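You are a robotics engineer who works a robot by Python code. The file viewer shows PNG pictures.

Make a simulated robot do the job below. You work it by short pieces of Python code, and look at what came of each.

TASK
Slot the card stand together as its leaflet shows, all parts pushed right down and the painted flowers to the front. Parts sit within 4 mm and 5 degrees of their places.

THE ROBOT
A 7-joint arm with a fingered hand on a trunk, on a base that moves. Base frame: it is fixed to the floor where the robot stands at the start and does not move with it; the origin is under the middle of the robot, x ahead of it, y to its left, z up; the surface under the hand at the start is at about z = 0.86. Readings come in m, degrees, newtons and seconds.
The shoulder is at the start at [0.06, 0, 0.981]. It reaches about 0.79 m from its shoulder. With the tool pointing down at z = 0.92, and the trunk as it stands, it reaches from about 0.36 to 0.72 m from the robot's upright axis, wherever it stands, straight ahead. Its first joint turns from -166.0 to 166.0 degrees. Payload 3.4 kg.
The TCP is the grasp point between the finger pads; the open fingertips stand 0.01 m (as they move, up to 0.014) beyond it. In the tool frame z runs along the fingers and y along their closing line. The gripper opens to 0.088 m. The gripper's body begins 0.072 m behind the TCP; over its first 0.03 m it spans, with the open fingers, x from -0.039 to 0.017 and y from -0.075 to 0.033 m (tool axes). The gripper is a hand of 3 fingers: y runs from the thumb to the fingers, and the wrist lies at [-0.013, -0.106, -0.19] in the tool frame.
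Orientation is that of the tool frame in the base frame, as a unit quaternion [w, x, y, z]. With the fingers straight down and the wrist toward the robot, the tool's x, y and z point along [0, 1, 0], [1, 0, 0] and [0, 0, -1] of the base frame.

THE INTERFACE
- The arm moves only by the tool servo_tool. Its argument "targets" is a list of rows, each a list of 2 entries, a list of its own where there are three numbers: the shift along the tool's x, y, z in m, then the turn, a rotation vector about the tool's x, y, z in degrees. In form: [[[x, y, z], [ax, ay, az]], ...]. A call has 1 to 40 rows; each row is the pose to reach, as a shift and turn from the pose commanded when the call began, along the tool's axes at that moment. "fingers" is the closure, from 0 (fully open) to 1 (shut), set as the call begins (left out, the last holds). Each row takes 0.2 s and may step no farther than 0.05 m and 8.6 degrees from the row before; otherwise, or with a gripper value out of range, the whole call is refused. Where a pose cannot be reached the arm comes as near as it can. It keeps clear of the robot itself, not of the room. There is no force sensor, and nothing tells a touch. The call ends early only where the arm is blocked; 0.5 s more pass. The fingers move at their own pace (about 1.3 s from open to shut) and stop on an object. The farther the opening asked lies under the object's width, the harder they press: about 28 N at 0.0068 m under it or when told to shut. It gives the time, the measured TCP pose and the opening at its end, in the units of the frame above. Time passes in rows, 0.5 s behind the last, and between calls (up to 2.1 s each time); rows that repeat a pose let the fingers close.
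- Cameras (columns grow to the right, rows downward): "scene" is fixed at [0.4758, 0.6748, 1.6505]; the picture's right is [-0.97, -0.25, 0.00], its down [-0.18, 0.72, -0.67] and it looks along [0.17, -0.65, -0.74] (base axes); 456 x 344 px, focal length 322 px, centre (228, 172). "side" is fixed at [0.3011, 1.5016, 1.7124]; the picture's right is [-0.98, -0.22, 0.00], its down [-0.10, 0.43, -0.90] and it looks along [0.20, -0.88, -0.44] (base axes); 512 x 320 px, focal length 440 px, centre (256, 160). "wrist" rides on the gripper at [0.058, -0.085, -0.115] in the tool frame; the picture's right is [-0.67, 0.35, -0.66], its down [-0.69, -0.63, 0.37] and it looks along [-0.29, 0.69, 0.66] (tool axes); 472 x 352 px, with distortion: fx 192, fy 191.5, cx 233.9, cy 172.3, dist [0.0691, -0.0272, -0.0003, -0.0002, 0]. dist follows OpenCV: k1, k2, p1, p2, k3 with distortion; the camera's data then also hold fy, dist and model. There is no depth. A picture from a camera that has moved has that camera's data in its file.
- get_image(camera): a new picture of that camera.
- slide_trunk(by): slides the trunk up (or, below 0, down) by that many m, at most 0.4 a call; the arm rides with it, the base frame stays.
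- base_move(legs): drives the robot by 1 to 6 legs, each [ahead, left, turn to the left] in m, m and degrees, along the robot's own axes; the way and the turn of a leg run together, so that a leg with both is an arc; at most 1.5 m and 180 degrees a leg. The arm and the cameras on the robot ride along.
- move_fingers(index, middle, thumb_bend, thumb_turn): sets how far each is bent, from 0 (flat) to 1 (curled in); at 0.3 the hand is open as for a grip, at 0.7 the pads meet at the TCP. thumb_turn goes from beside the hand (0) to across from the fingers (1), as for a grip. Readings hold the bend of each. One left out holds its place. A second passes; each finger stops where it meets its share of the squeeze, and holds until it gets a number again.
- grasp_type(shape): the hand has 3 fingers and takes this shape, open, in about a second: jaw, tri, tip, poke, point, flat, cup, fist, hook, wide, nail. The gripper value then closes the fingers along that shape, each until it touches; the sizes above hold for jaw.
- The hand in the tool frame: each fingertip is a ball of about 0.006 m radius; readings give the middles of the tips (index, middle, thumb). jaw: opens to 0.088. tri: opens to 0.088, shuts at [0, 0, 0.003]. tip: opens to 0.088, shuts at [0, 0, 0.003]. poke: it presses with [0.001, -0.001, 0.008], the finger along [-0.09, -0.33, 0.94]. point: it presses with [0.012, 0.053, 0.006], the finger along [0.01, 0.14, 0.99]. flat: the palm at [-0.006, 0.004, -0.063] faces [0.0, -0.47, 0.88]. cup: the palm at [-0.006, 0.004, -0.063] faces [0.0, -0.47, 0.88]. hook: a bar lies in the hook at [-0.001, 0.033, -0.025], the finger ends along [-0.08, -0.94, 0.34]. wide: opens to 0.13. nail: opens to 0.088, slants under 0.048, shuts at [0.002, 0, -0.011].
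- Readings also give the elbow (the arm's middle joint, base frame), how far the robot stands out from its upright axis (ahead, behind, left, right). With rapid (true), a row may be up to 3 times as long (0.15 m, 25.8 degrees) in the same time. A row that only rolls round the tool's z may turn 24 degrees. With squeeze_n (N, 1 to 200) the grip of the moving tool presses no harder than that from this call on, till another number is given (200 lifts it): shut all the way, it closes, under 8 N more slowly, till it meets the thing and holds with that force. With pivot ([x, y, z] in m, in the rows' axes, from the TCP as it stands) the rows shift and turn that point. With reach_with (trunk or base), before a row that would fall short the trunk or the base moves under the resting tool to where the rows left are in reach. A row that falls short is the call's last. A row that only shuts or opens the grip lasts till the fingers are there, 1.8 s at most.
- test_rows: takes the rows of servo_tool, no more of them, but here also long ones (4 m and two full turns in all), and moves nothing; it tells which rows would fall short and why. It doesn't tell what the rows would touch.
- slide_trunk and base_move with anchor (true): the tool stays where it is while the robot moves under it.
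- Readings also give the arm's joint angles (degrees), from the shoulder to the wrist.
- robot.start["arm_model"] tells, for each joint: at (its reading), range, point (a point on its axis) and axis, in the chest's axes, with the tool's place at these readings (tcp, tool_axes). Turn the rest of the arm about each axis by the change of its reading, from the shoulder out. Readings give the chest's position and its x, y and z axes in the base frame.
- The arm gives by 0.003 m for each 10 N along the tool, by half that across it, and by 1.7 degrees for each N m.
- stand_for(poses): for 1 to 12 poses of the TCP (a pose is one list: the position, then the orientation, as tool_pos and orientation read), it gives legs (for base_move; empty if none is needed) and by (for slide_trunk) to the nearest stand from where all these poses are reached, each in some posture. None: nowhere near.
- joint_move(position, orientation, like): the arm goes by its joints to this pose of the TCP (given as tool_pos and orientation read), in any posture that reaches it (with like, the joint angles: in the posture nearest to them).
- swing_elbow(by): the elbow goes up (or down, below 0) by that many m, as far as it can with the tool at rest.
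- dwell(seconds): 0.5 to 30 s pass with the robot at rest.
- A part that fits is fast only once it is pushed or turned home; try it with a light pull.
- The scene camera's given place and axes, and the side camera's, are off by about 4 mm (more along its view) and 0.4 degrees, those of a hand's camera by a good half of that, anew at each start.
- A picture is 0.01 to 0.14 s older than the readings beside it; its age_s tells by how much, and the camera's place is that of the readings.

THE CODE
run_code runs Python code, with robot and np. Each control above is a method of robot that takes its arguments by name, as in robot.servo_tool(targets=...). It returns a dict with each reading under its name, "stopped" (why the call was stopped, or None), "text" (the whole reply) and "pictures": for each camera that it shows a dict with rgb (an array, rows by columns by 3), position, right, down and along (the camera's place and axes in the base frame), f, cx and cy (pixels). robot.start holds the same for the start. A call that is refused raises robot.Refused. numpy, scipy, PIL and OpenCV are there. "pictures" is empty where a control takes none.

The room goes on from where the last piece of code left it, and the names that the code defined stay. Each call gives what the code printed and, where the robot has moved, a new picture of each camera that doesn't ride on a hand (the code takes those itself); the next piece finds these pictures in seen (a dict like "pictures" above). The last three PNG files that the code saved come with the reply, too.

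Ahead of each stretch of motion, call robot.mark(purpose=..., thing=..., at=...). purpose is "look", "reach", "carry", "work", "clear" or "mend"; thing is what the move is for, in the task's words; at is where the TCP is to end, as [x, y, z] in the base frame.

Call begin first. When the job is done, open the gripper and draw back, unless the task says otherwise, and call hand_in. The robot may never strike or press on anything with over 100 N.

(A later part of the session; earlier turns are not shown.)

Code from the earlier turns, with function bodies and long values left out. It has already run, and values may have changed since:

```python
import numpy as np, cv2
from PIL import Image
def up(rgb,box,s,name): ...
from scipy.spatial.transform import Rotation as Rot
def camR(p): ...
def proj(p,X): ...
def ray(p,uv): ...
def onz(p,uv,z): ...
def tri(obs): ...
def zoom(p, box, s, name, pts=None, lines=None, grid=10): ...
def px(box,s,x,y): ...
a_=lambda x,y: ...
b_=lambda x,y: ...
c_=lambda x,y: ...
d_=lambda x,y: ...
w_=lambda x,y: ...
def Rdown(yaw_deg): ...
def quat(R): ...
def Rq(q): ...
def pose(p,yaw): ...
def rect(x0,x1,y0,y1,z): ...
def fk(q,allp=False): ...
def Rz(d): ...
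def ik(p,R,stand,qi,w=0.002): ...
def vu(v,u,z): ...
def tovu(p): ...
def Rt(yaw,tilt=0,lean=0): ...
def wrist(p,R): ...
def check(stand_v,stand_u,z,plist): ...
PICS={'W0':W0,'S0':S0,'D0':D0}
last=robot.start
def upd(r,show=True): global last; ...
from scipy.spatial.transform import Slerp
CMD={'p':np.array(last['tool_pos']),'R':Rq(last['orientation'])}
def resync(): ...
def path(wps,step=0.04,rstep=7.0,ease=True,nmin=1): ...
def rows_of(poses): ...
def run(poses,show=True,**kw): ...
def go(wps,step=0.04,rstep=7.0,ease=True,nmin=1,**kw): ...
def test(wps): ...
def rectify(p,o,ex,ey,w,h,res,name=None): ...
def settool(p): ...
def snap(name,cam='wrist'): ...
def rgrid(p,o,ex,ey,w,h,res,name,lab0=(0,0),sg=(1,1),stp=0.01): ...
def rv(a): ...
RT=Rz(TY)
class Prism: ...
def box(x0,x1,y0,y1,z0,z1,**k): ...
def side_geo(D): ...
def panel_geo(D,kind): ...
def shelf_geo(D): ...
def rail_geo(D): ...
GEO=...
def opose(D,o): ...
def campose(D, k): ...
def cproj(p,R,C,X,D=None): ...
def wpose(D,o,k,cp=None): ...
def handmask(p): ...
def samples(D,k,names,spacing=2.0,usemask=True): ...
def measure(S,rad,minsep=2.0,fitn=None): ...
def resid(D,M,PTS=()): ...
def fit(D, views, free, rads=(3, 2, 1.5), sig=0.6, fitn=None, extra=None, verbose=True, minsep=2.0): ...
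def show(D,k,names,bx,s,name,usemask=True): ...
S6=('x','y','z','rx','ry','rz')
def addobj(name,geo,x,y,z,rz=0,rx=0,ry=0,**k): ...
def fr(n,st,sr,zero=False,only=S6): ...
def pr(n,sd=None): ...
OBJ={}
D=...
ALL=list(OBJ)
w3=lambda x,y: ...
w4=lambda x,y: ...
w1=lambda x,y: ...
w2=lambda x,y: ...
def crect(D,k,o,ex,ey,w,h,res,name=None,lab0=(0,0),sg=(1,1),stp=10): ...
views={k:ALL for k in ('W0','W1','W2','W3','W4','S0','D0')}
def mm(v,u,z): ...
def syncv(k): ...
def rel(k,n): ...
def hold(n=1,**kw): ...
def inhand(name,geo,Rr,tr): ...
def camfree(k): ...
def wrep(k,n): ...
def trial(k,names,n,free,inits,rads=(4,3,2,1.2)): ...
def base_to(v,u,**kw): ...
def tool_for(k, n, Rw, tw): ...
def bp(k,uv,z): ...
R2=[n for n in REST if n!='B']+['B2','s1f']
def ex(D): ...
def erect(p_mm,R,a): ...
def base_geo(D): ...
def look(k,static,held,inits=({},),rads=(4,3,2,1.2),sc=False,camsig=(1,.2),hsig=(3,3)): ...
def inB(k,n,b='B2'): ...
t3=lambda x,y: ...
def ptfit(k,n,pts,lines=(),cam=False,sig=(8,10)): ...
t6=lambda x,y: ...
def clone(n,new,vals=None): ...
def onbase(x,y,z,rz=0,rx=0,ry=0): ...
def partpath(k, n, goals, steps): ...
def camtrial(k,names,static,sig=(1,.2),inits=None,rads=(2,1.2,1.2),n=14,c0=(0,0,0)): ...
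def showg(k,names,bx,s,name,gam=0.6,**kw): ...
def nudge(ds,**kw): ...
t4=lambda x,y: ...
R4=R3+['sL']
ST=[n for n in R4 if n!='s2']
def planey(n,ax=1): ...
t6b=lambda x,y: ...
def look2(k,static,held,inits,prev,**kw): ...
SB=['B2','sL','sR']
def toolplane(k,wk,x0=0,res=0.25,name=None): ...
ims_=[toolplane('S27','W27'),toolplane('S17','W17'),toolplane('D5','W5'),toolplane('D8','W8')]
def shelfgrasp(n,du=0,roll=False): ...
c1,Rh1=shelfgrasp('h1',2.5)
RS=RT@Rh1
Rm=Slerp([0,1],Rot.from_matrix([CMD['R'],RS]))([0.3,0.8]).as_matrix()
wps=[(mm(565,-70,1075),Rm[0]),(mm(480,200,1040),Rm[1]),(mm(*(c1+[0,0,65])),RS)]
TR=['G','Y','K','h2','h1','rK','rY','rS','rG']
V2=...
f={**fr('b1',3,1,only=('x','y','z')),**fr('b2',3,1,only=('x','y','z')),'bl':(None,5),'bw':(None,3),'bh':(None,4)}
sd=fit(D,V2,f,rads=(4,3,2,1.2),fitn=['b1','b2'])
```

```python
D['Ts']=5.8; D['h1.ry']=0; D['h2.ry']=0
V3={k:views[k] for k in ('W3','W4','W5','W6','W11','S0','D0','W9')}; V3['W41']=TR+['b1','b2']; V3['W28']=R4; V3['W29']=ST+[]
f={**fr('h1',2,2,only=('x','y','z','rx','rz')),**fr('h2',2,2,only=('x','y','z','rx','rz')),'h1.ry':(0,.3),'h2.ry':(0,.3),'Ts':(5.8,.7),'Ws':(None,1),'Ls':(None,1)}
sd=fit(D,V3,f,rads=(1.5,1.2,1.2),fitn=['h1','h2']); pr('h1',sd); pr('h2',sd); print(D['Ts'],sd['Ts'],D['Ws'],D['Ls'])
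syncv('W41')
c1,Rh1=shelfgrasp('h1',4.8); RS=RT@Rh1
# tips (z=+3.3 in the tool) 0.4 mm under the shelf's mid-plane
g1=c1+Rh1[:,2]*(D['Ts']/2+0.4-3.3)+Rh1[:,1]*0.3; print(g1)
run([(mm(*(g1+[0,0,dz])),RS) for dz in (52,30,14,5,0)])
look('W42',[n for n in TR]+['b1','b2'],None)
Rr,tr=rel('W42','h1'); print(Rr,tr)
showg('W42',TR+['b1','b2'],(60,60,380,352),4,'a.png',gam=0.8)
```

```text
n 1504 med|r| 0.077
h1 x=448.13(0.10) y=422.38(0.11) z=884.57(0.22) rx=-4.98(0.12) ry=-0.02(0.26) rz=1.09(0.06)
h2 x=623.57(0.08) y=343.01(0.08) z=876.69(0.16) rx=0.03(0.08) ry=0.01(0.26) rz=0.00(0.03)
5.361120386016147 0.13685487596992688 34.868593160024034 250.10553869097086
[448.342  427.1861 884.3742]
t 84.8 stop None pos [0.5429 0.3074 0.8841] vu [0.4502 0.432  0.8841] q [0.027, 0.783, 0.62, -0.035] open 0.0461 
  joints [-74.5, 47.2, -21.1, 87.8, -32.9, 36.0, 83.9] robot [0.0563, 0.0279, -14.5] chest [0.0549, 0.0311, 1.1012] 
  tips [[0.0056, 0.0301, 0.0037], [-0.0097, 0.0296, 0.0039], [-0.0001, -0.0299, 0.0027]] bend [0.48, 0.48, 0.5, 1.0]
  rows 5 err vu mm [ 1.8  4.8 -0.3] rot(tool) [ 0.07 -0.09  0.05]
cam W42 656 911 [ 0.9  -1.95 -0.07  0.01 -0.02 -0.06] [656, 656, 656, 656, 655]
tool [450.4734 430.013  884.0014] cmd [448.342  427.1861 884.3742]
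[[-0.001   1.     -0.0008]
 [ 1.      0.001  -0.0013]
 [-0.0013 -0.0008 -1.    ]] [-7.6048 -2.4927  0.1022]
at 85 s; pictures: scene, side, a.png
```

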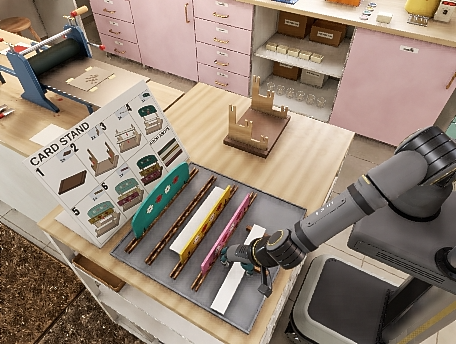

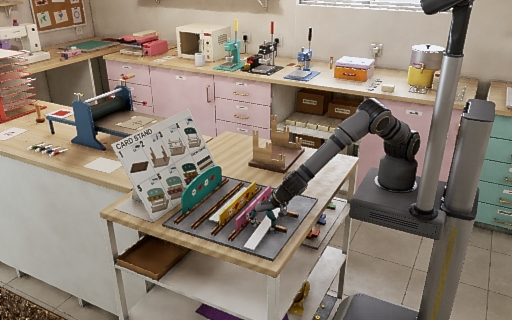

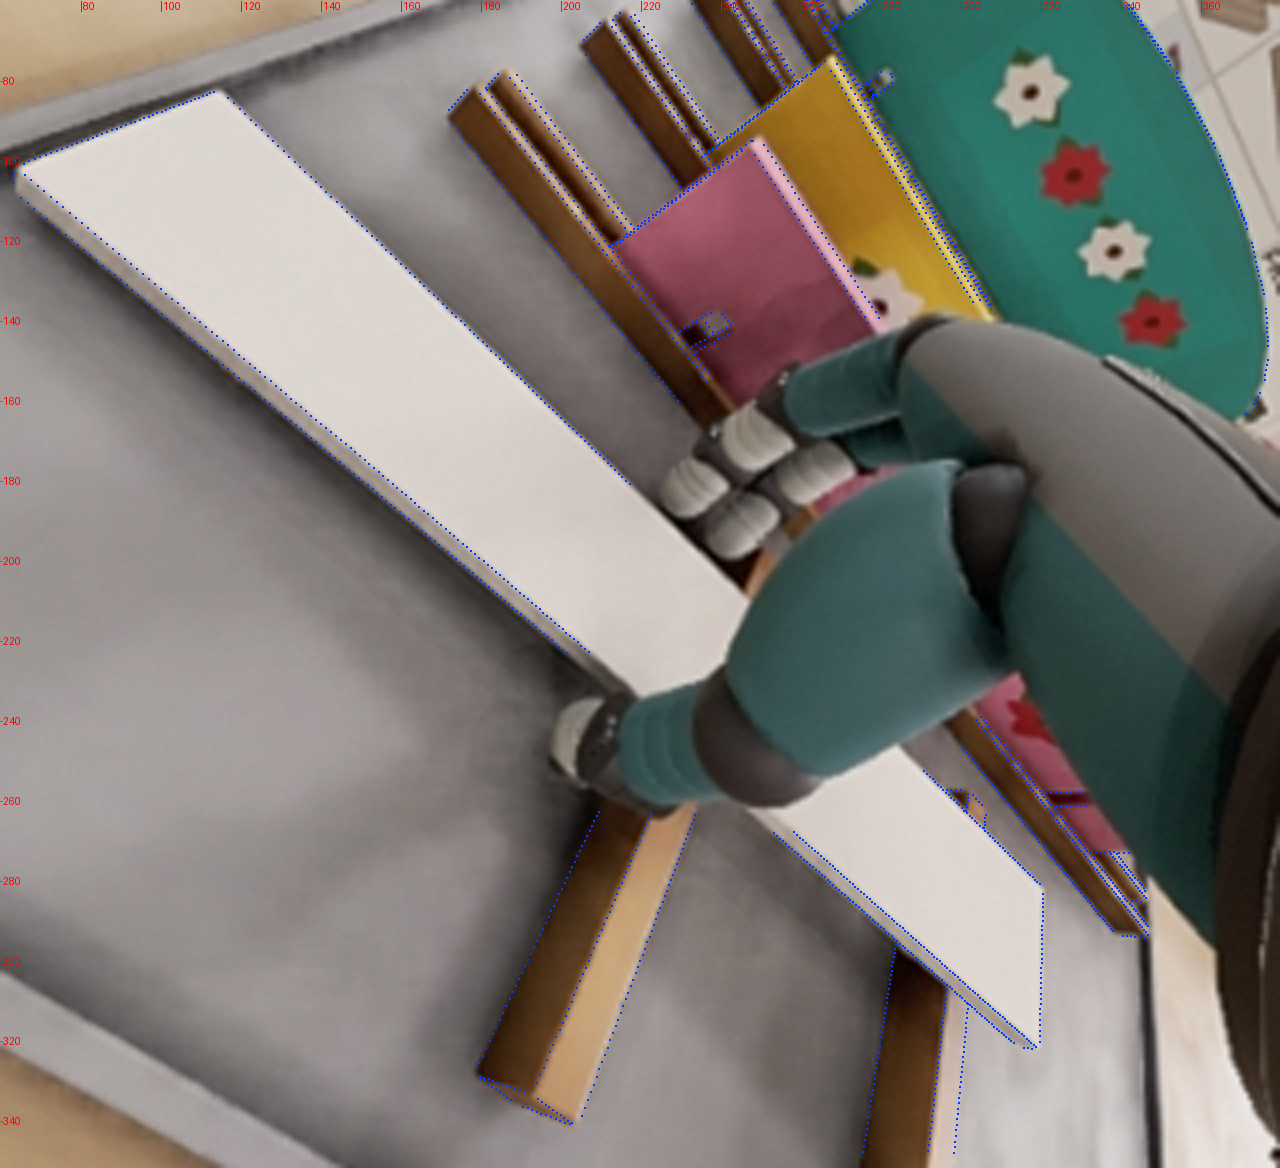

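```python
import inspect
print({k:(v['geo'] if isinstance(v.get('geo'),str) else type(v.get('geo')), v.get('parent')) for k,v in OBJ.items()})
zoom(PICS['W42'],(0,0,472,352),2.5,'a.png')
```

```text
{'s1': ('side', None), 's2': ('side', None), 'G': ('g', None), 'Y': ('p', None), 'K': ('p', None), 'h2': ('shelf', None), 'h1': ('shelf', None), 'B': ('base', None), 'rK': ('rail', None), 'rY': ('rail', None), 'rS': ('rail', None), 'rG': ('rail', None), 's1h': ('side', 'tool'), 's1f': ('side', None), 'B2': ('base', None), 's1n': ('side', 'tool'), 'n15': ('side', 'tool'), 'n16': ('side', 'tool'), 'n17': ('side', 'tool'), 'sL': ('side', 'B2'), 's2h': ('side', 'tool'), 'sR': ('side', 'B2'), 'b1': ('bat', None), 'b2': ('bat', None)}
at 85 s; pictures: a.png
```

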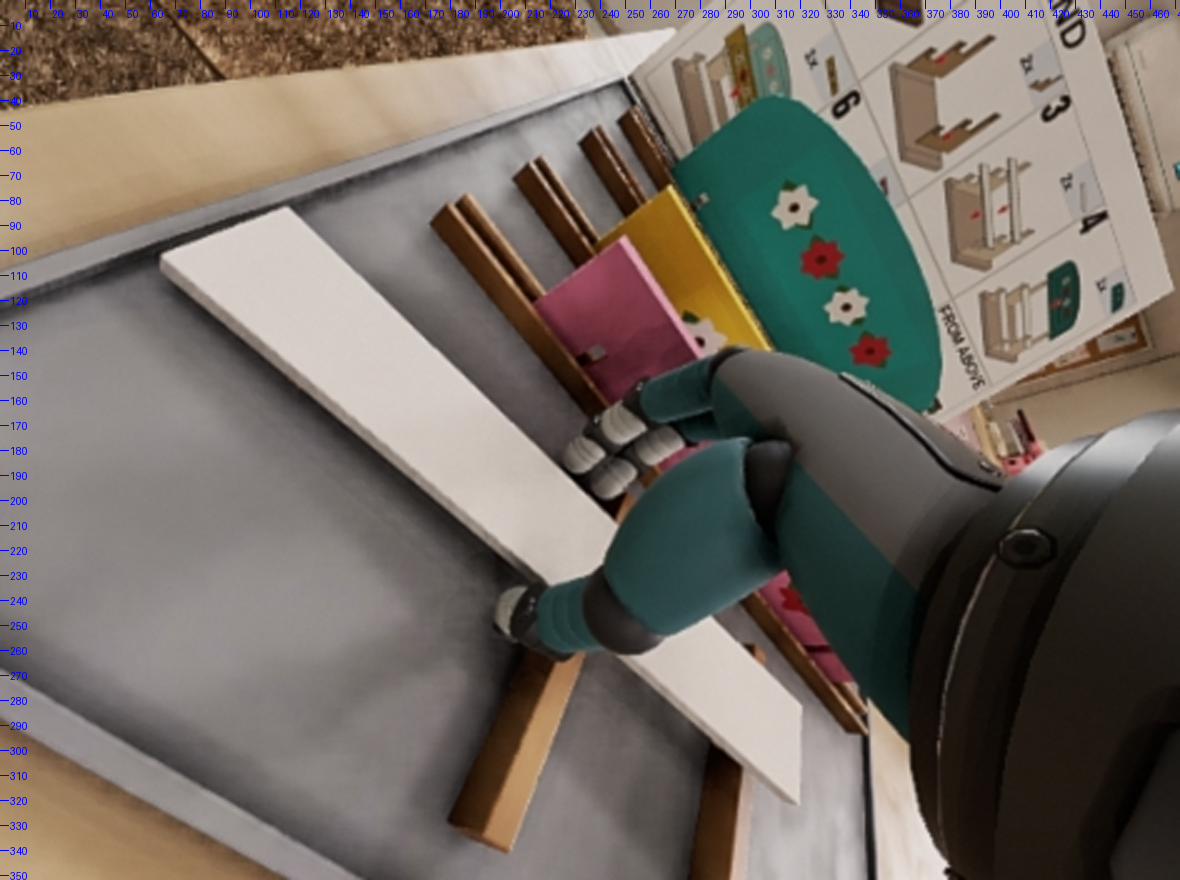

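```python
syncv('W42')
robot.mark(purpose='reach',thing='first shelf',at=[float(a) for a in mm(448.3,428.0,884.4)])
run([(mm(448.3,428.0,884.2),RS)])
hold(1,fingers=1.0,squeeze_n=8)
k='W43'; snap(k)
names=TR+['b1','b2']
camtrial(k,names,[n for n in TR if n!='h1'],(1,.2))
D0=dict(D)
trial(k,names,'h1',fr('h1',3,2),[{}, {'x':1},{'x':-1}],(3,2,1.2))
print(np.round(rel(k,'h1')[1],2), np.round(rel(k,'h1')[0],3))
show(D,k,names,(40,60,360,340),3.5,'a.png')
```

```text
t 85.3 stop None pos [0.5399 0.305  0.8847] vu [0.4478 0.4289 0.8847] q [0.027, 0.783, 0.62, -0.034] open 0.0461 
  joints [-74.9, 46.7, -21.3, 88.8, -33.1, 35.6, 84.3] robot [0.0563, 0.0279, -14.5] chest [0.0548, 0.031, 1.1012] 
  tips [[0.0056, 0.0301, 0.0037], [-0.0097, 0.0296, 0.0039], [-0.0001, -0.0299, 0.0027]] bend [0.48, 0.48, 0.5, 1.0]
  rows 1 err vu mm [-0.5  0.9  0.5] rot(tool) [-0.   -0.    0.05]
t 86.6 stop None pos [0.5399 0.305  0.8845] vu [0.4478 0.4289 0.8845] q [0.027, 0.783, 0.62, -0.035] open 0.0309 
  joints [-74.9, 46.7, -21.3, 88.8, -33.1, 35.7, 84.3] robot [0.0563, 0.0279, -14.5] chest [0.0549, 0.0311, 1.1012] 
  tips [[0.0042, 0.0213, 0.0026], [-0.0088, 0.021, 0.0023], [0.0002, -0.0224, 0.0016]] bend [0.57, 0.56, 0.55, 1.0]
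  rows 1 err vu mm [-0.5  0.9  0.3] rot(tool) [ 0.07 -0.09  0.05]
cam W43 257 357 [ 1.2  -1.19 -1.11 -0.02  0.05  0.09] [257, 257, 257, 257, 257]
{} 328.1 388 [448.49, 423.16, 884.43, -4.79, -0.29, 0.22]
{'x': 1} 328.1 388 [448.49, 423.17, 884.43, -4.79, -0.3, 0.22]
{'x': -1} 149.4 352 [445.17, 418.66, 888.32, -1.91, -0.74, 2.78]
[-5.36 -0.33 -0.18] [[-0.014  1.    -0.005]
 [ 1.     0.014 -0.005]
 [-0.005 -0.005 -1.   ]]
at 87 s; pictures: scene, side, a.png
```

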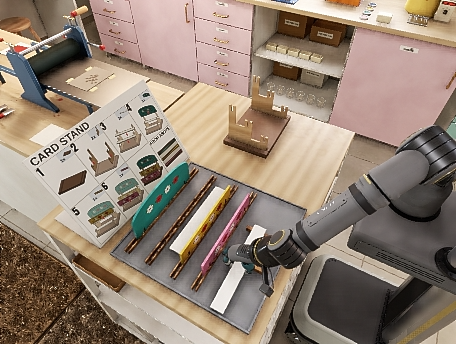

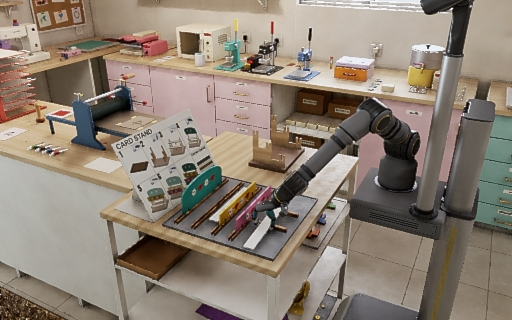

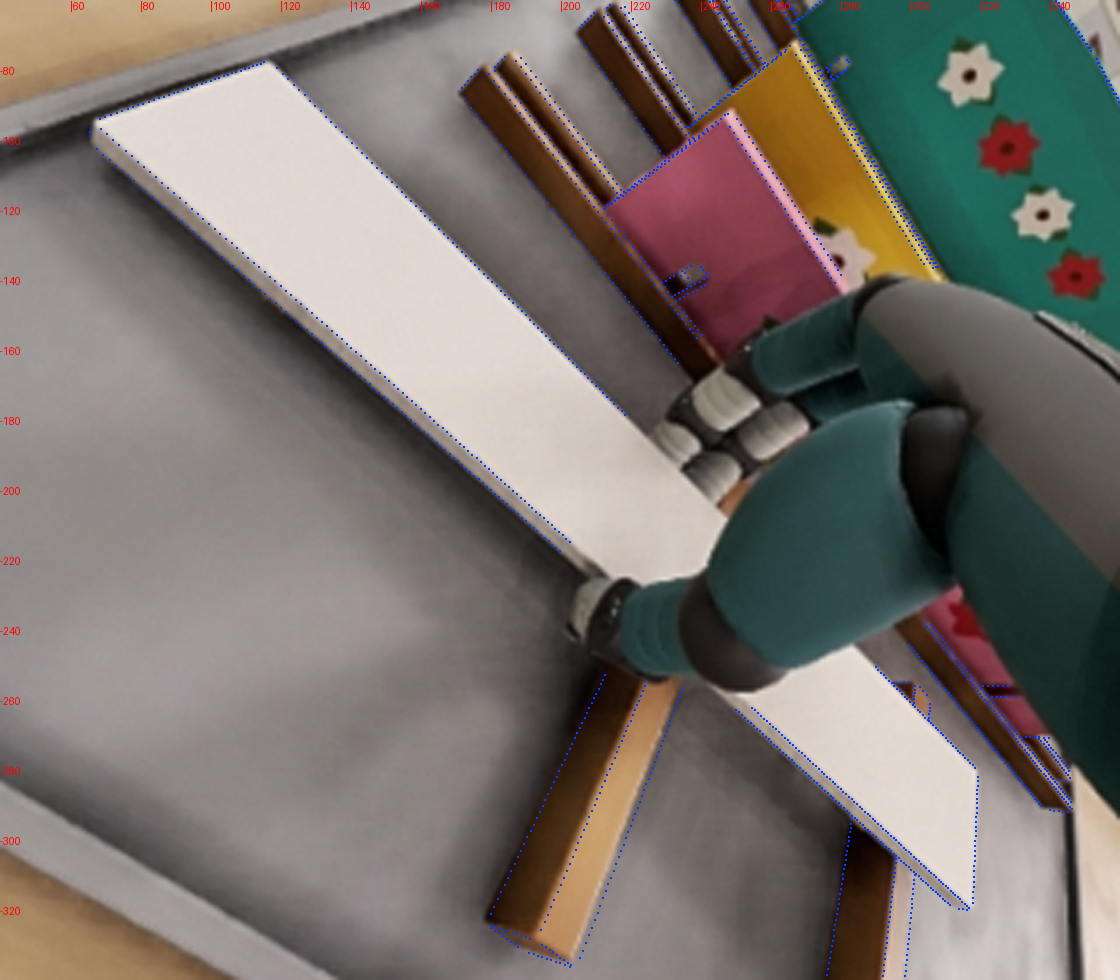

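```python
inhand('h1h','shelf',*rel('W43','h1'))
syncv('W43')
ph,Rh=tool_for('W43','h1h',*onbase(-42,0,88))
print(tovu(ph))
p0=CMD['p'].copy(); v0=tovu(p0)*1000
sl=Slerp([0,1],Rot.from_matrix([CMD['R'],Rh]))
wps=[(mm(v0[0],v0[1],v0[2]+25),CMD['R']),(mm(452,395,955),sl(.4).as_matrix()),(mm(475,280,975),sl(.8).as_matrix()),(mm(520,20,975),Rh),(mm(560,-85,972),Rh),(ph,Rh)]
test(wps)
```

```text
[ 0.6071 -0.1078  0.9646]
every row is in reach
fingertips at the last pose, as now bent (base frame): [[0.584, -0.253, 0.959], [0.581, -0.267, 0.959], [0.54, -0.25, 0.96]]
at 87 s; pictures: scene, side
```

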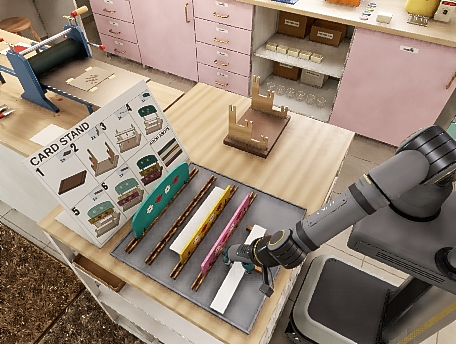

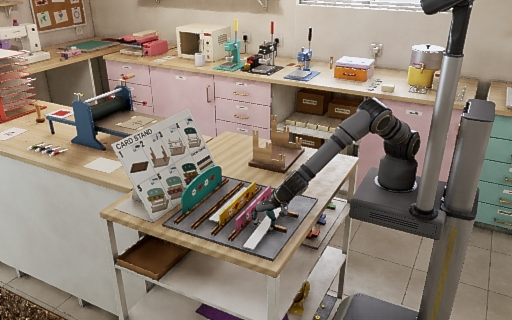

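```python
ph,Rh=tool_for('W43','h1h',*onbase(-48,0,88))
robot.mark(purpose='carry',thing='first shelf',at=[float(a) for a in tool_for('W43','h1h',*onbase(-31,0,31))[0]])
go([(mm(v0[0],v0[1],v0[2]+15),CMD['R']),(mm(449,420,925),sl(.25).as_matrix())],step=0.022)
k='W44'; snap(k)
for a in S6: D[k+'.'+a]=0.
trial(k,['h1h'],'h1h',fr('h1h',3,3),[{}],(4,3,2,1.2))
show(D,k,['h1h'],(40,60,360,340),3.5,'a.png')
```

```text
t 87.7 stop None pos [0.537  0.2965 0.9246] vu [0.4471 0.42   0.9246] q [0.022, 0.781, 0.624, -0.027] open 0.0297 
  joints [-74.9, 39.1, -21.6, 92.9, -33.3, 36.8, 81.5] robot [0.0563, 0.0279, -14.5] chest [0.0548, 0.031, 1.1012] 
  tips [[0.0061, 0.02, 0.0045], [-0.0088, 0.021, 0.0023], [0.0002, -0.0224, 0.0016]] bend [0.57, 0.56, 0.55, 1.0]
  rows 3 err vu mm [-1.9 -0.  -0.4] rot(tool) [-0.2  -0.08 -0.05]
{} 300.1 374 [-5.29, -0.33, 0.05, 0.29, -0.85, -0.29]
at 88 s; pictures: scene, side, a.png
```

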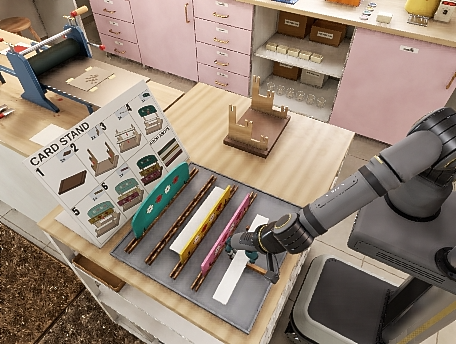

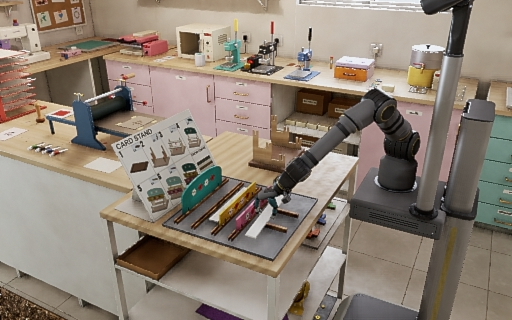

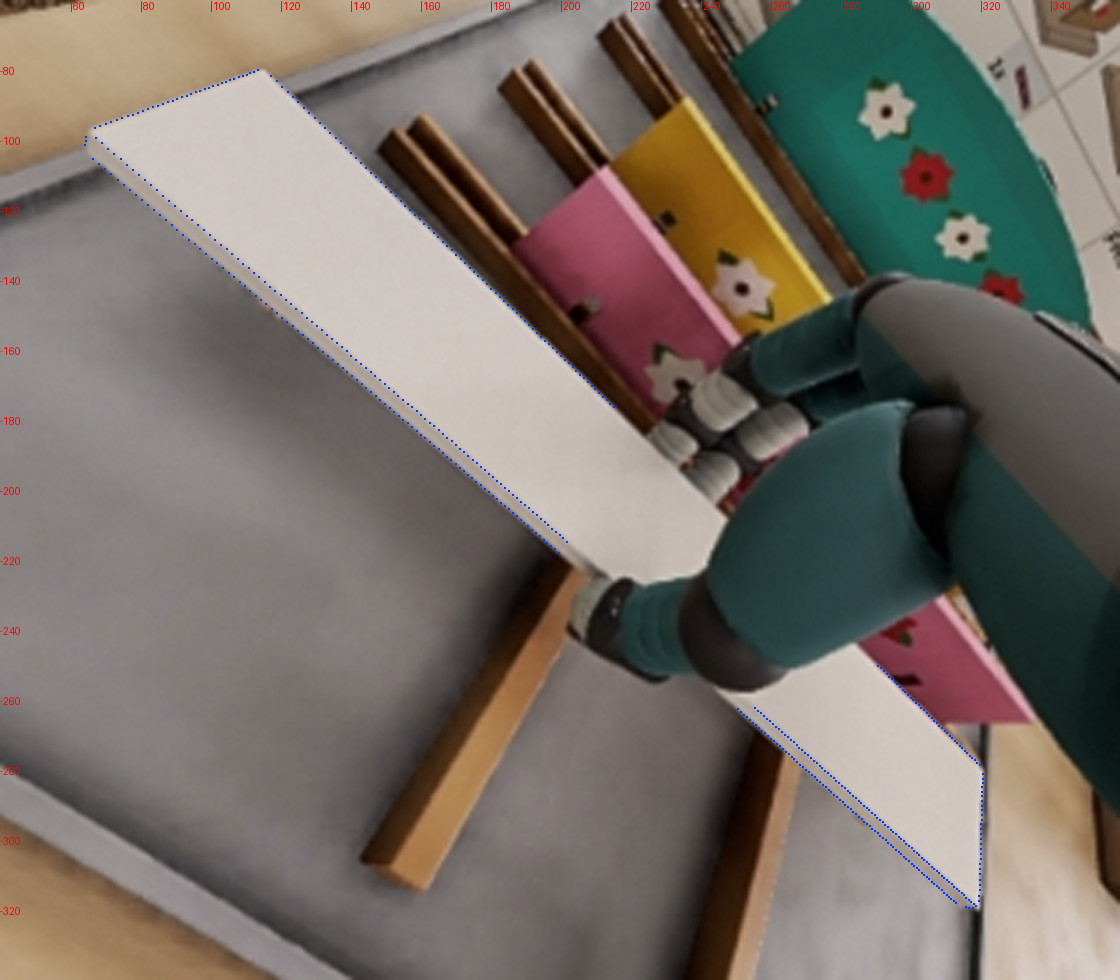

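```python
ph,Rh=tool_for('W44','h1h',*onbase(-48,0,88))
sl=Slerp([0,1],Rot.from_matrix([CMD['R'],Rh]))
go([(mm(455,370,960),sl(.4).as_matrix()),(mm(475,260,975),sl(.8).as_matrix()),(mm(520,20,975),Rh),(mm(560,-85,972),Rh),(ph,Rh)],step=0.042)
k='W45'; snap(k)
for a in S6: D[k+'.'+a]=0.
trial(k,['h1h'],'h1h',fr('h1h',3,3),[{}],(4,3,2,1.2))
show(D,k,SB+['h1h'],(0,0,472,352),2.5,'a.png')
```

```text
t 91.8 stop None pos [ 0.5565 -0.2552  0.9632] vu [ 0.6023 -0.1098  0.9632] q [-0.001, 0.775, 0.632, 0.007] open 0.0295 
  joints [17.1, 29.4, -7.6, 98.1, 49.0, 26.2, -65.1] robot [0.0563, 0.0279, -14.5] chest [0.0539, 0.0274, 1.1009] 
  tips [[0.0061, 0.02, 0.0045], [-0.0088, 0.021, 0.0023], [-0.001, -0.0223, 0.0019]] bend [0.57, 0.56, 0.56, 1.0]
  rows 15 err vu mm [ 1.1 -1.8 -1.7] rot(tool) [-0.42  0.16  0.02]
{} 317.9 381 [-5.85, -0.34, -0.11, 0.85, -0.32, -1.36]
at 92 s; pictures: scene, side, a.png
```

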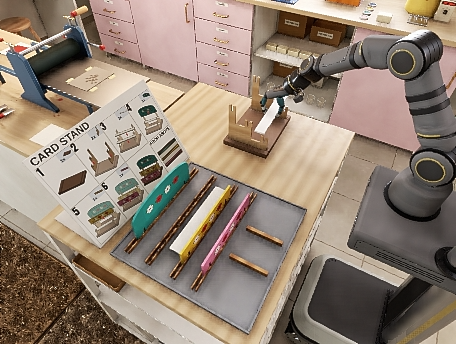

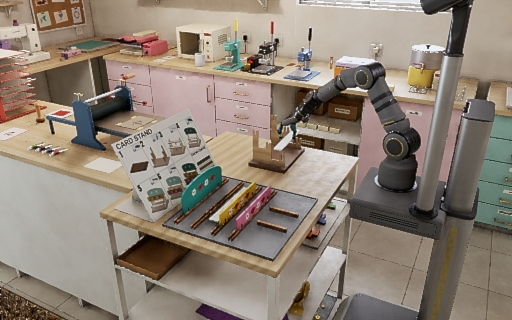

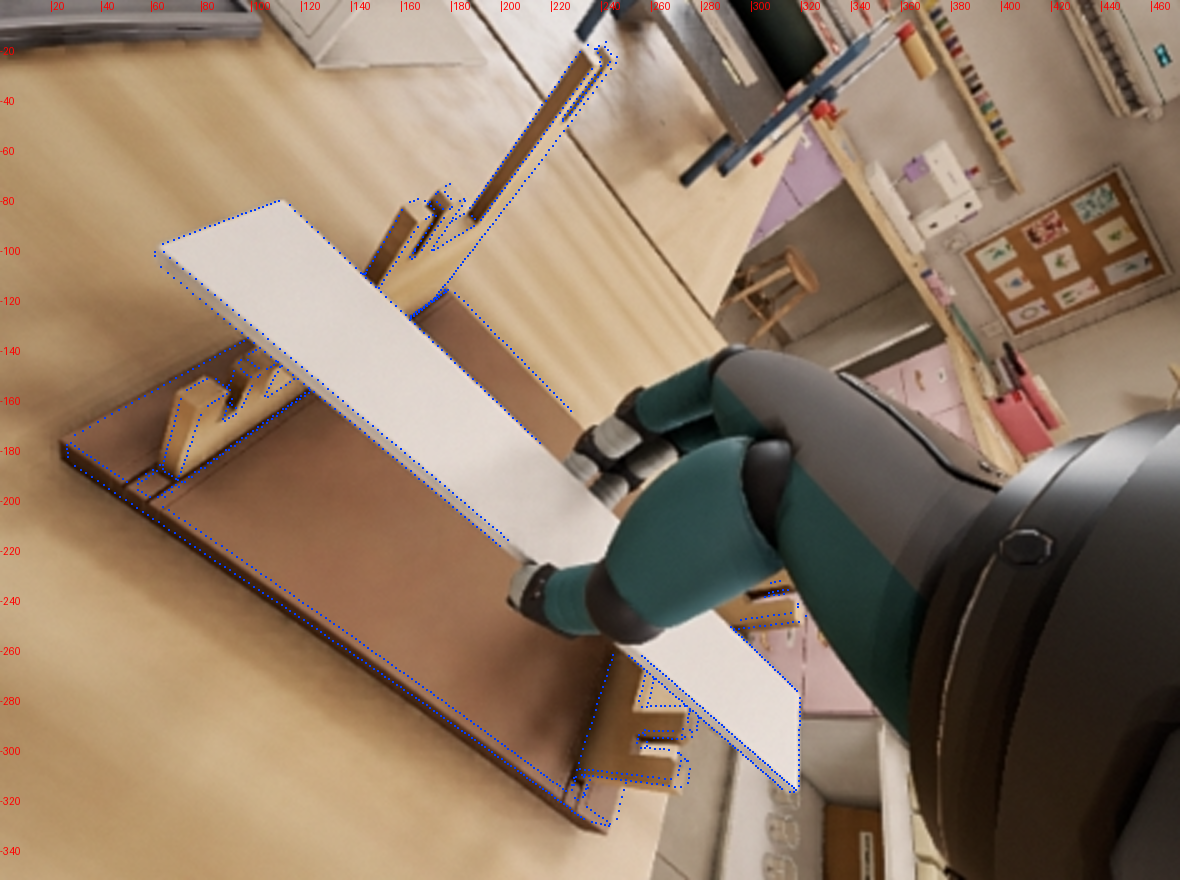

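```python
k='W45'; names=SB+['h1h']
pr('B2');pr('sL');pr('sR')
Dsave=dict(D)
res=[]
for ini in [(0,0,0),(-2,0,-.5),(-1.5,0,-.6),(-3,0,-.5),(-2,1,-.5),(-2,-1,-.5),(-1,0,-.8)]:
    D.update(Dsave); D['B2.x']+=ini[0]; D['B2.y']+=ini[1]; D['B2.rz']+=ini[2]
    free={**fr(k,1,.2,True),**fr('B2',3,1,only=('x','y','rz'))} if isinstance(fr(k,1,.2,True),dict) else fr(k,1,.2,True)+fr('B2',3,1,only=('x','y','rz'))
    fit(D,{k:names},free,rads=(3,2,1.2),fitn=SB,verbose=False)
    r=np.concatenate(resid(D,fit.M)); sc=np.sum(np.exp(-(r/0.35)**2))
    print(ini,round(sc),len(r),[round(D['B2.'+a],2) for a in S6],[round(D[k+'.'+a],2) for a in S6])
    res.append((sc,dict(D)))
D.update(max(res,key=lambda z:z[0])[1])
print(fr(k,1,.2,True))
showg(k,names,(15,0,260,215),4.5,'a.png',gam=0.8)
showg(k,names,(200,210,340,345),7,'b.png',gam=0.8)
```

```text
B2 x=649.04 y=-111.49 z=876.81 rx=0.00 ry=0.00 rz=2.22
sL x=-0.36 y=100.50 z=-14.30 rx=-0.06 ry=-0.03 rz=-0.26
sR x=0.00 y=-100.00 z=-14.30 rx=0.00 ry=0.00 rz=0.00
(0, 0, 0) 512 790 [647.39, -111.23, 876.81, 0.0, 0.0, 1.64] [0.18, -0.03, 0.86, -0.27, -0.2, -0.03]
(-2, 0, -0.5) 512 787 [647.19, -111.25, 876.81, 0.0, 0.0, 1.62] [-0.02, -0.03, 0.86, -0.27, -0.2, -0.01]
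(-1.5, 0, -0.6) 512 787 [647.24, -111.25, 876.81, 0.0, 0.0, 1.62] [0.03, -0.03, 0.86, -0.27, -0.2, -0.0]
(-3, 0, -0.5) 512 788 [647.09, -111.25, 876.81, 0.0, 0.0, 1.62] [-0.12, -0.03, 0.86, -0.27, -0.2, -0.01]
(-2, 1, -0.5) 512 787 [647.19, -111.14, 876.81, 0.0, 0.0, 1.63] [-0.02, 0.07, 0.86, -0.27, -0.2, -0.01]
(-2, -1, -0.5) 513 790 [647.19, -111.35, 876.81, 0.0, 0.0, 1.62] [-0.02, -0.13, 0.86, -0.27, -0.2, -0.0]
(-1, 0, -0.8) 512 787 [647.29, -111.25, 876.81, 0.0, 0.0, 1.61] [0.08, -0.03, 0.86, -0.27, -0.2, 0.0]
{'W45.x': (0, 1), 'W45.y': (0, 1), 'W45.z': (0, 1), 'W45.rx': (0, 0.2), 'W45.ry': (0, 0.2), 'W45.rz': (0, 0.2)}
at 92 s; pictures: a.png, b.png
```

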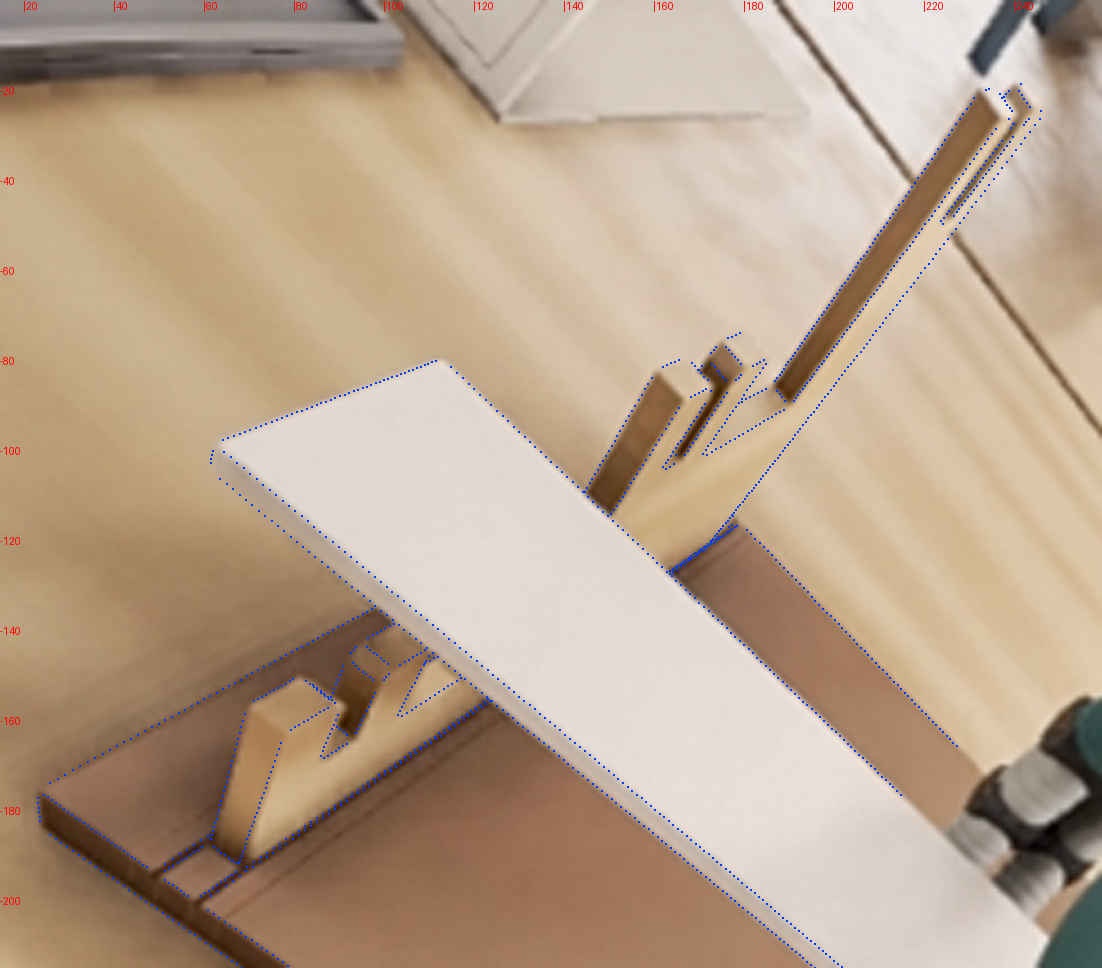

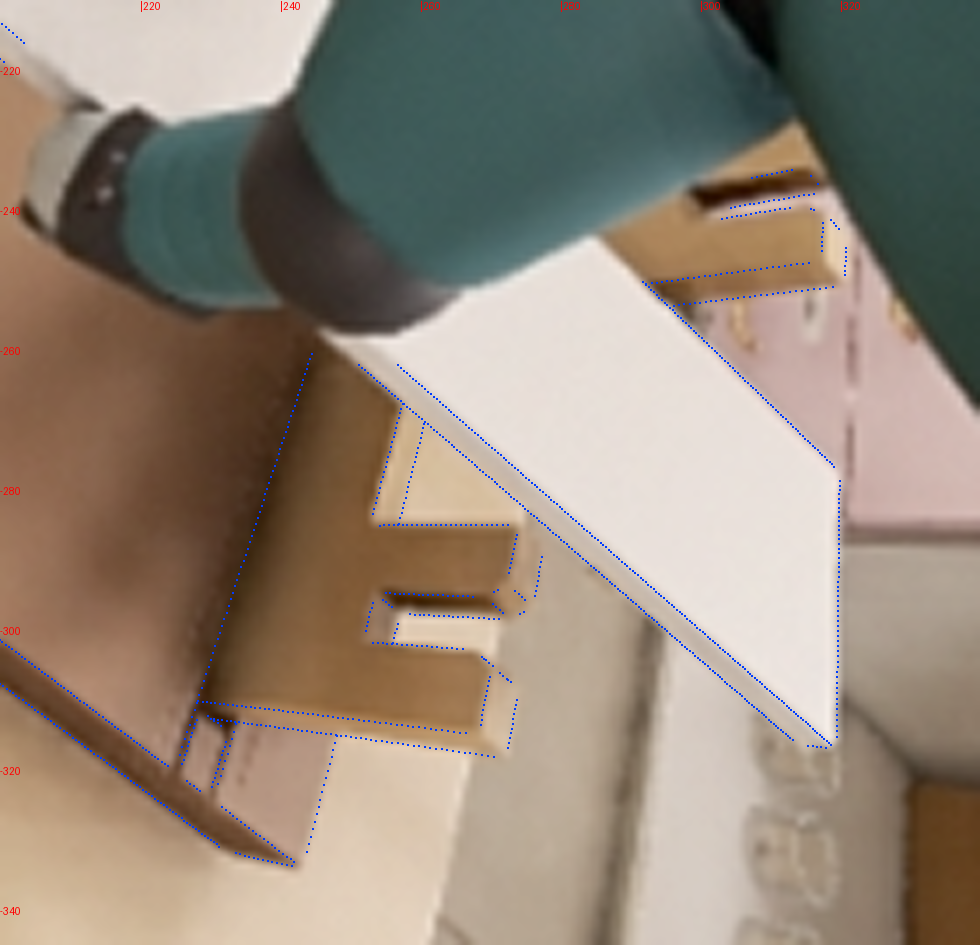

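```python
free={**fr(k,.5,.1),**fr('sL',.6,.8,only=('x','y','rx')),**fr('sR',.6,.8,only=('x','y','rx'))}
fit(D,{k:names},free,rads=(1.5,1.2),fitn=SB,verbose=True)
pr('sL');pr('sR');pr(k)
trial(k,names,'h1h',fr('h1h',2,2),[{}],(2,1.2))
inB(k,'h1h')
def shelf_edges(k,n):
    Ro,to=wpose(D,OBJ[n],k); Rb,tb=opose(D,OBJ['B2'])
    W=D.get('sw',None)
    for y in (100,-100):
        out=[]
        for x in (-17.3,17.3):
            out.append(Rb.T@(Ro@np.array([x,y,0])+to-tb))
        print('  at y',y,'front edge',np.round(out[0],1),'rear edge',np.round(out[1],1))
shelf_edges(k,'h1h')
print({a:round(v,2) for a,v in D.items() if '.' not in a})
```

```text
n 794 med|r| 0.108
sL x=0.06 y=99.78 z=-14.30 rx=-0.44 ry=-0.03 rz=-0.26
sR x=0.45 y=-99.92 z=-14.30 rx=0.16 ry=0.00 rz=0.00
W45 x=0.19 y=-0.23 z=0.86 rx=-0.18 ry=-0.20 rz=-0.04
{} 318.0 381 [-5.87, -0.35, -0.13, 0.86, -0.32, -1.37]
h1h in base plate frame: pos [-45.45  -3.49  86.26] yaw,pitch,roll [1.68 0.03 0.58]
  at y 100 front edge [-65.7  96.   87.3] rear edge [-31.1  97.   87.3]
  at y -100 front edge [ -59.8 -103.9   85.3] rear edge [ -25.2 -102.9   85.2]
{'pw': 25.97, 'pitch': 62.01, 'sw': 6.62, 'ch': 1.78, 'cho': -0.1, 'h0': 40.02, 'hp': 29.9, 'dz': 44.97, 'sd': 24.91, 'ts': 5.75, 'Lp': 259.73, 'gs': 200.05, 'nw': 6.96, 'nd': 25.16, 'Hp': 55.63, 'tp': 6.04, 'Ws': 34.87, 'Ls': 250.11, 'Ts': 5.36, 'Bx': 169.47, 'By': 249.79, 'Bt': 18.48, 'gw': 8.62, 'gl': 152.52, 'gxo': 0.65, 'Lr': 350.62, 'rg': 9.74, 'rw': 2.83, 'rh': 11.84, 'ga0': 75.59, 'ga1': 85.78, 'ga2': 93.85, 'ga3': 101.27, 'ga4': 108.12, 'ga5': 112.91, 'ga6': 114.71, 'gi': 6.7, 'gc': 2.04, 'gd': 12, 'bl': 108.99, 'bw': 9.71, 'bh': 15.2}
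at 92 s; pictures: none, as the robot has not moved
```

```python
syncv(k)
run(partpath(k,'h1h',[onbase(-32.3,0,66,rz=0.0)],[[0.5,0.88,1.0]]))
def lookS(k,held,prev,static=SB,inits=({},)):
    snap(k); names=static+[held]
    for a in S6: D[k+'.'+a]=D[prev+'.'+a]
    trial(k,names,held,fr(held,2,2),inits,(3,2,1.2))
    camtrial(k,names,static,(1.5,.3),c0=[D[prev+'.'+a] for a in 'xyz'],n=8); print('tool',campose(D,k)[3]); inB(k,held)
lookS('W46','h1h','W45'); k='W46'; shelf_edges(k,'h1h')
showg(k,SB+['h1h'],(15,0,260,215),4.5,'a.png',gam=0.8)
showg(k,SB+['h1h'],(200,200,340,345),7,'b.png',gam=0.8)
```

```text
t 93.0 stop None pos [ 0.5696 -0.2522  0.9411] vu [ 0.6142 -0.1037  0.9411] q [0.001, 0.783, 0.622, 0.004] open 0.0295 
  joints [15.8, 33.3, -6.9, 96.3, 49.8, 22.5, -63.8] robot [0.0563, 0.0279, -14.5] chest [0.054, 0.0274, 1.1009] 
  tips [[0.0061, 0.02, 0.0045], [-0.0088, 0.021, 0.0023], [-0.001, -0.0223, 0.0019]] bend [0.57, 0.56, 0.56, 1.0]
  rows 3 err vu mm [-0.9  2.7 -1.6] rot(tool) [ 0.19  0.29 -0.18]
{} 315.6 383 [-5.85, -0.34, -0.09, 0.85, -0.27, -1.36]
cam W46 687 917 [ 0.74 -1.53 -0.9  -0.2  -0.05 -0.12] [687, 686, 684, 684, 684]
tool [ 615.162  -103.9401  941.8576]
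h1h in base plate frame: pos [-32.19   2.46  65.11] yaw,pitch,roll [0.14 0.1  0.22]
  at y 100 front edge [-49.7 102.4  65.5] rear edge [-15.1 102.5  65.5]
  at y -100 front edge [-49.3 -97.6  64.8] rear edge [-14.7 -97.5  64.7]
at 93 s; pictures: scene, side, a.png, b.png
```

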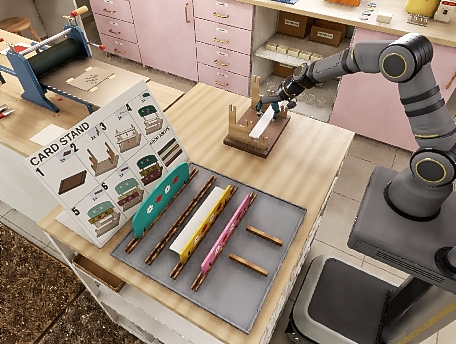

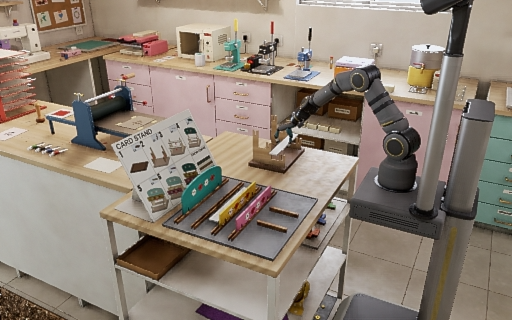

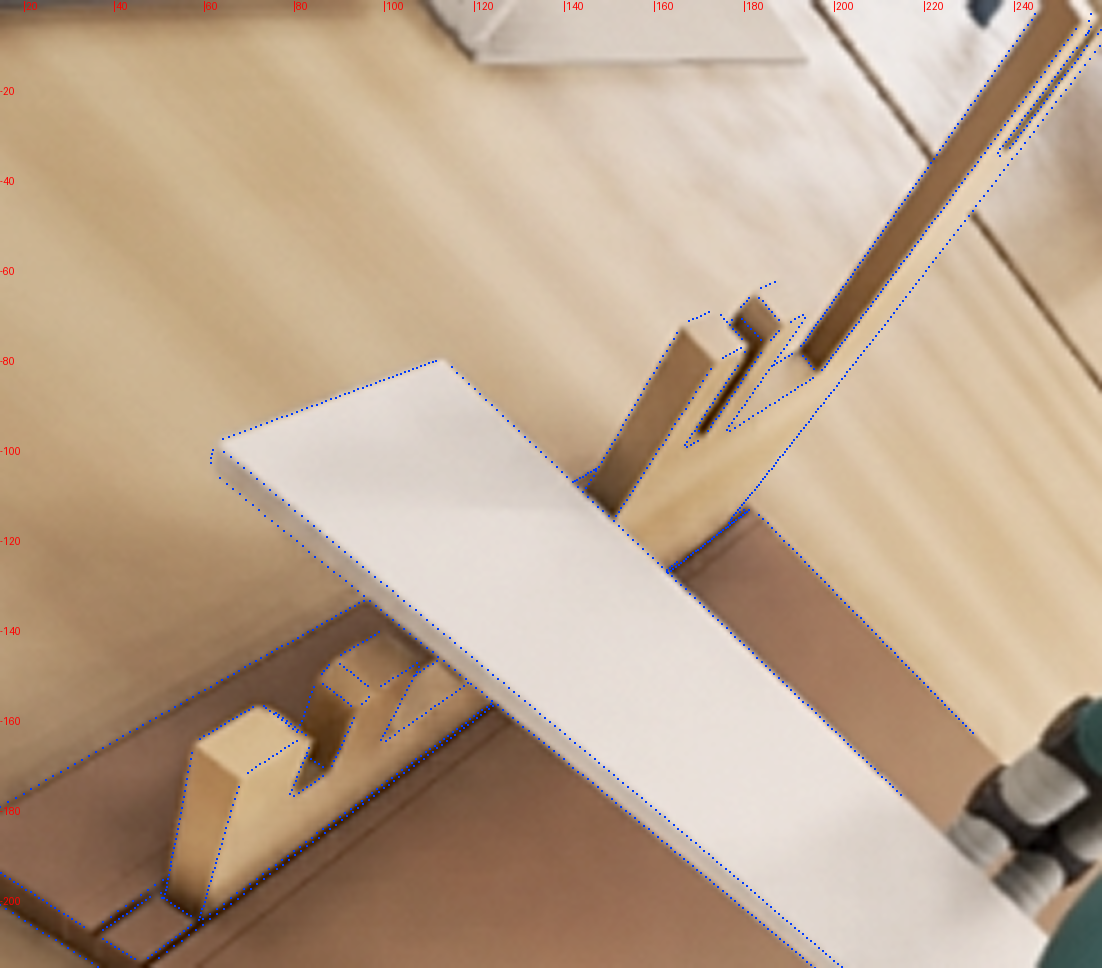

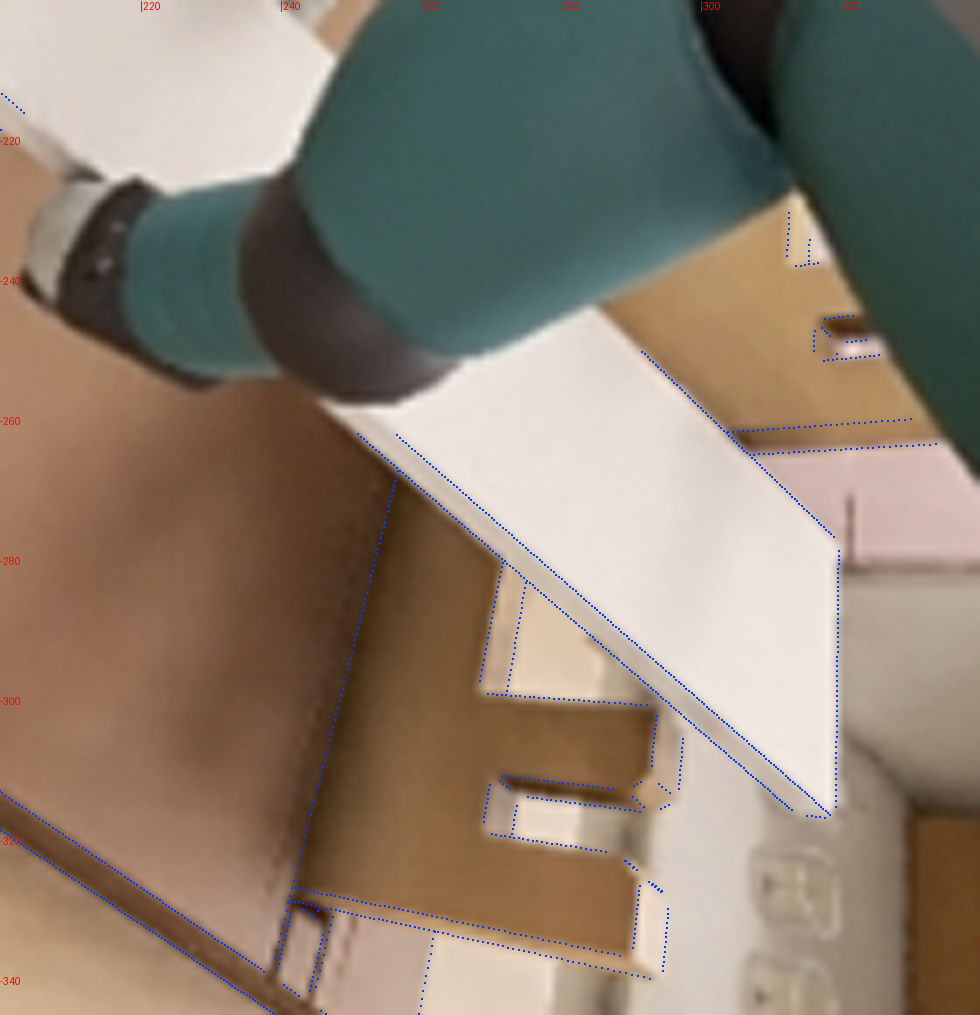

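```python
nudge([(1.6,-2.3,-1.8)])
lookS('W47','h1h','W46'); k='W47'; shelf_edges(k,'h1h')
```

```text
t 93.5 stop None pos [ 0.5693 -0.2555  0.9407] vu [ 0.6148 -0.107   0.9407] q [0.001, 0.783, 0.622, 0.004] open 0.0302 
  joints [16.1, 33.9, -6.8, 95.6, 49.9, 22.7, -64.0] robot [0.0563, 0.0279, -14.5] chest [0.054, 0.0273, 1.1009] 
  tips [[0.0049, 0.0193, 0.0028], [-0.0105, 0.021, 0.0036], [-0.0004, -0.0228, 0.0027]] bend [0.57, 0.57, 0.55, 1.0]
  rows 1 err vu mm [-2.   1.7 -0.2] rot(tool) [ 0.19  0.29 -0.18]
{} 309.3 378 [-5.65, -0.58, -0.09, 0.23, 0.4, -0.72]
cam W47 488 727 [ 1.17 -0.26  0.35 -0.1  -0.1  -0.09] [487, 482, 465, 392, 382]
tool [ 616.5652 -106.4827  940.2786]
h1h in base plate frame: pos [-31.09   0.09  63.53] yaw,pitch,roll [-0.48 -0.52  0.91]
  at y 100 front edge [-47.6 100.2  65. ] rear edge [-13.   99.9  65.3]
  at y -100 front edge [-49.2 -99.8  61.8] rear edge [ -14.6 -100.    62.1]
at 94 s; pictures: scene, side
```

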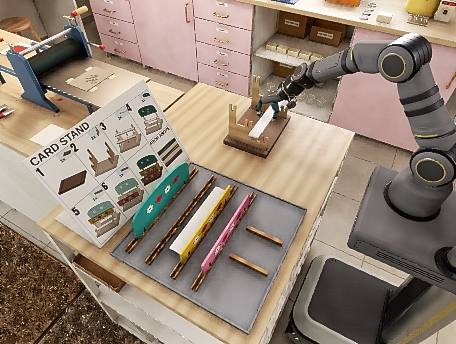

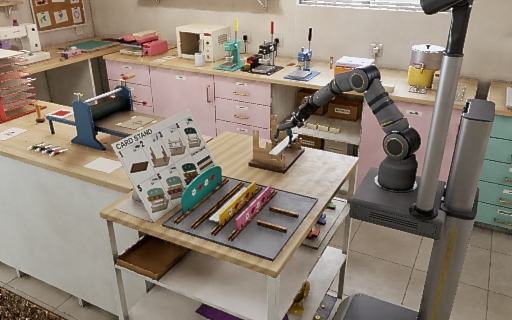

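```python
showg(k,SB+['h1h'],(15,0,260,215),4.5,'a.png',gam=0.8)
showg(k,SB+['h1h'],(200,200,340,345),7,'b.png',gam=0.8)
a=PICS['W47']['rgb'].astype(float); b=PICS['W46']['rgb'].astype(float)
zoom(PICS['W47'],(50,60,200,210),7,'c.png')
```

```text
at 94 s; pictures: a.png, b.png, c.png
```

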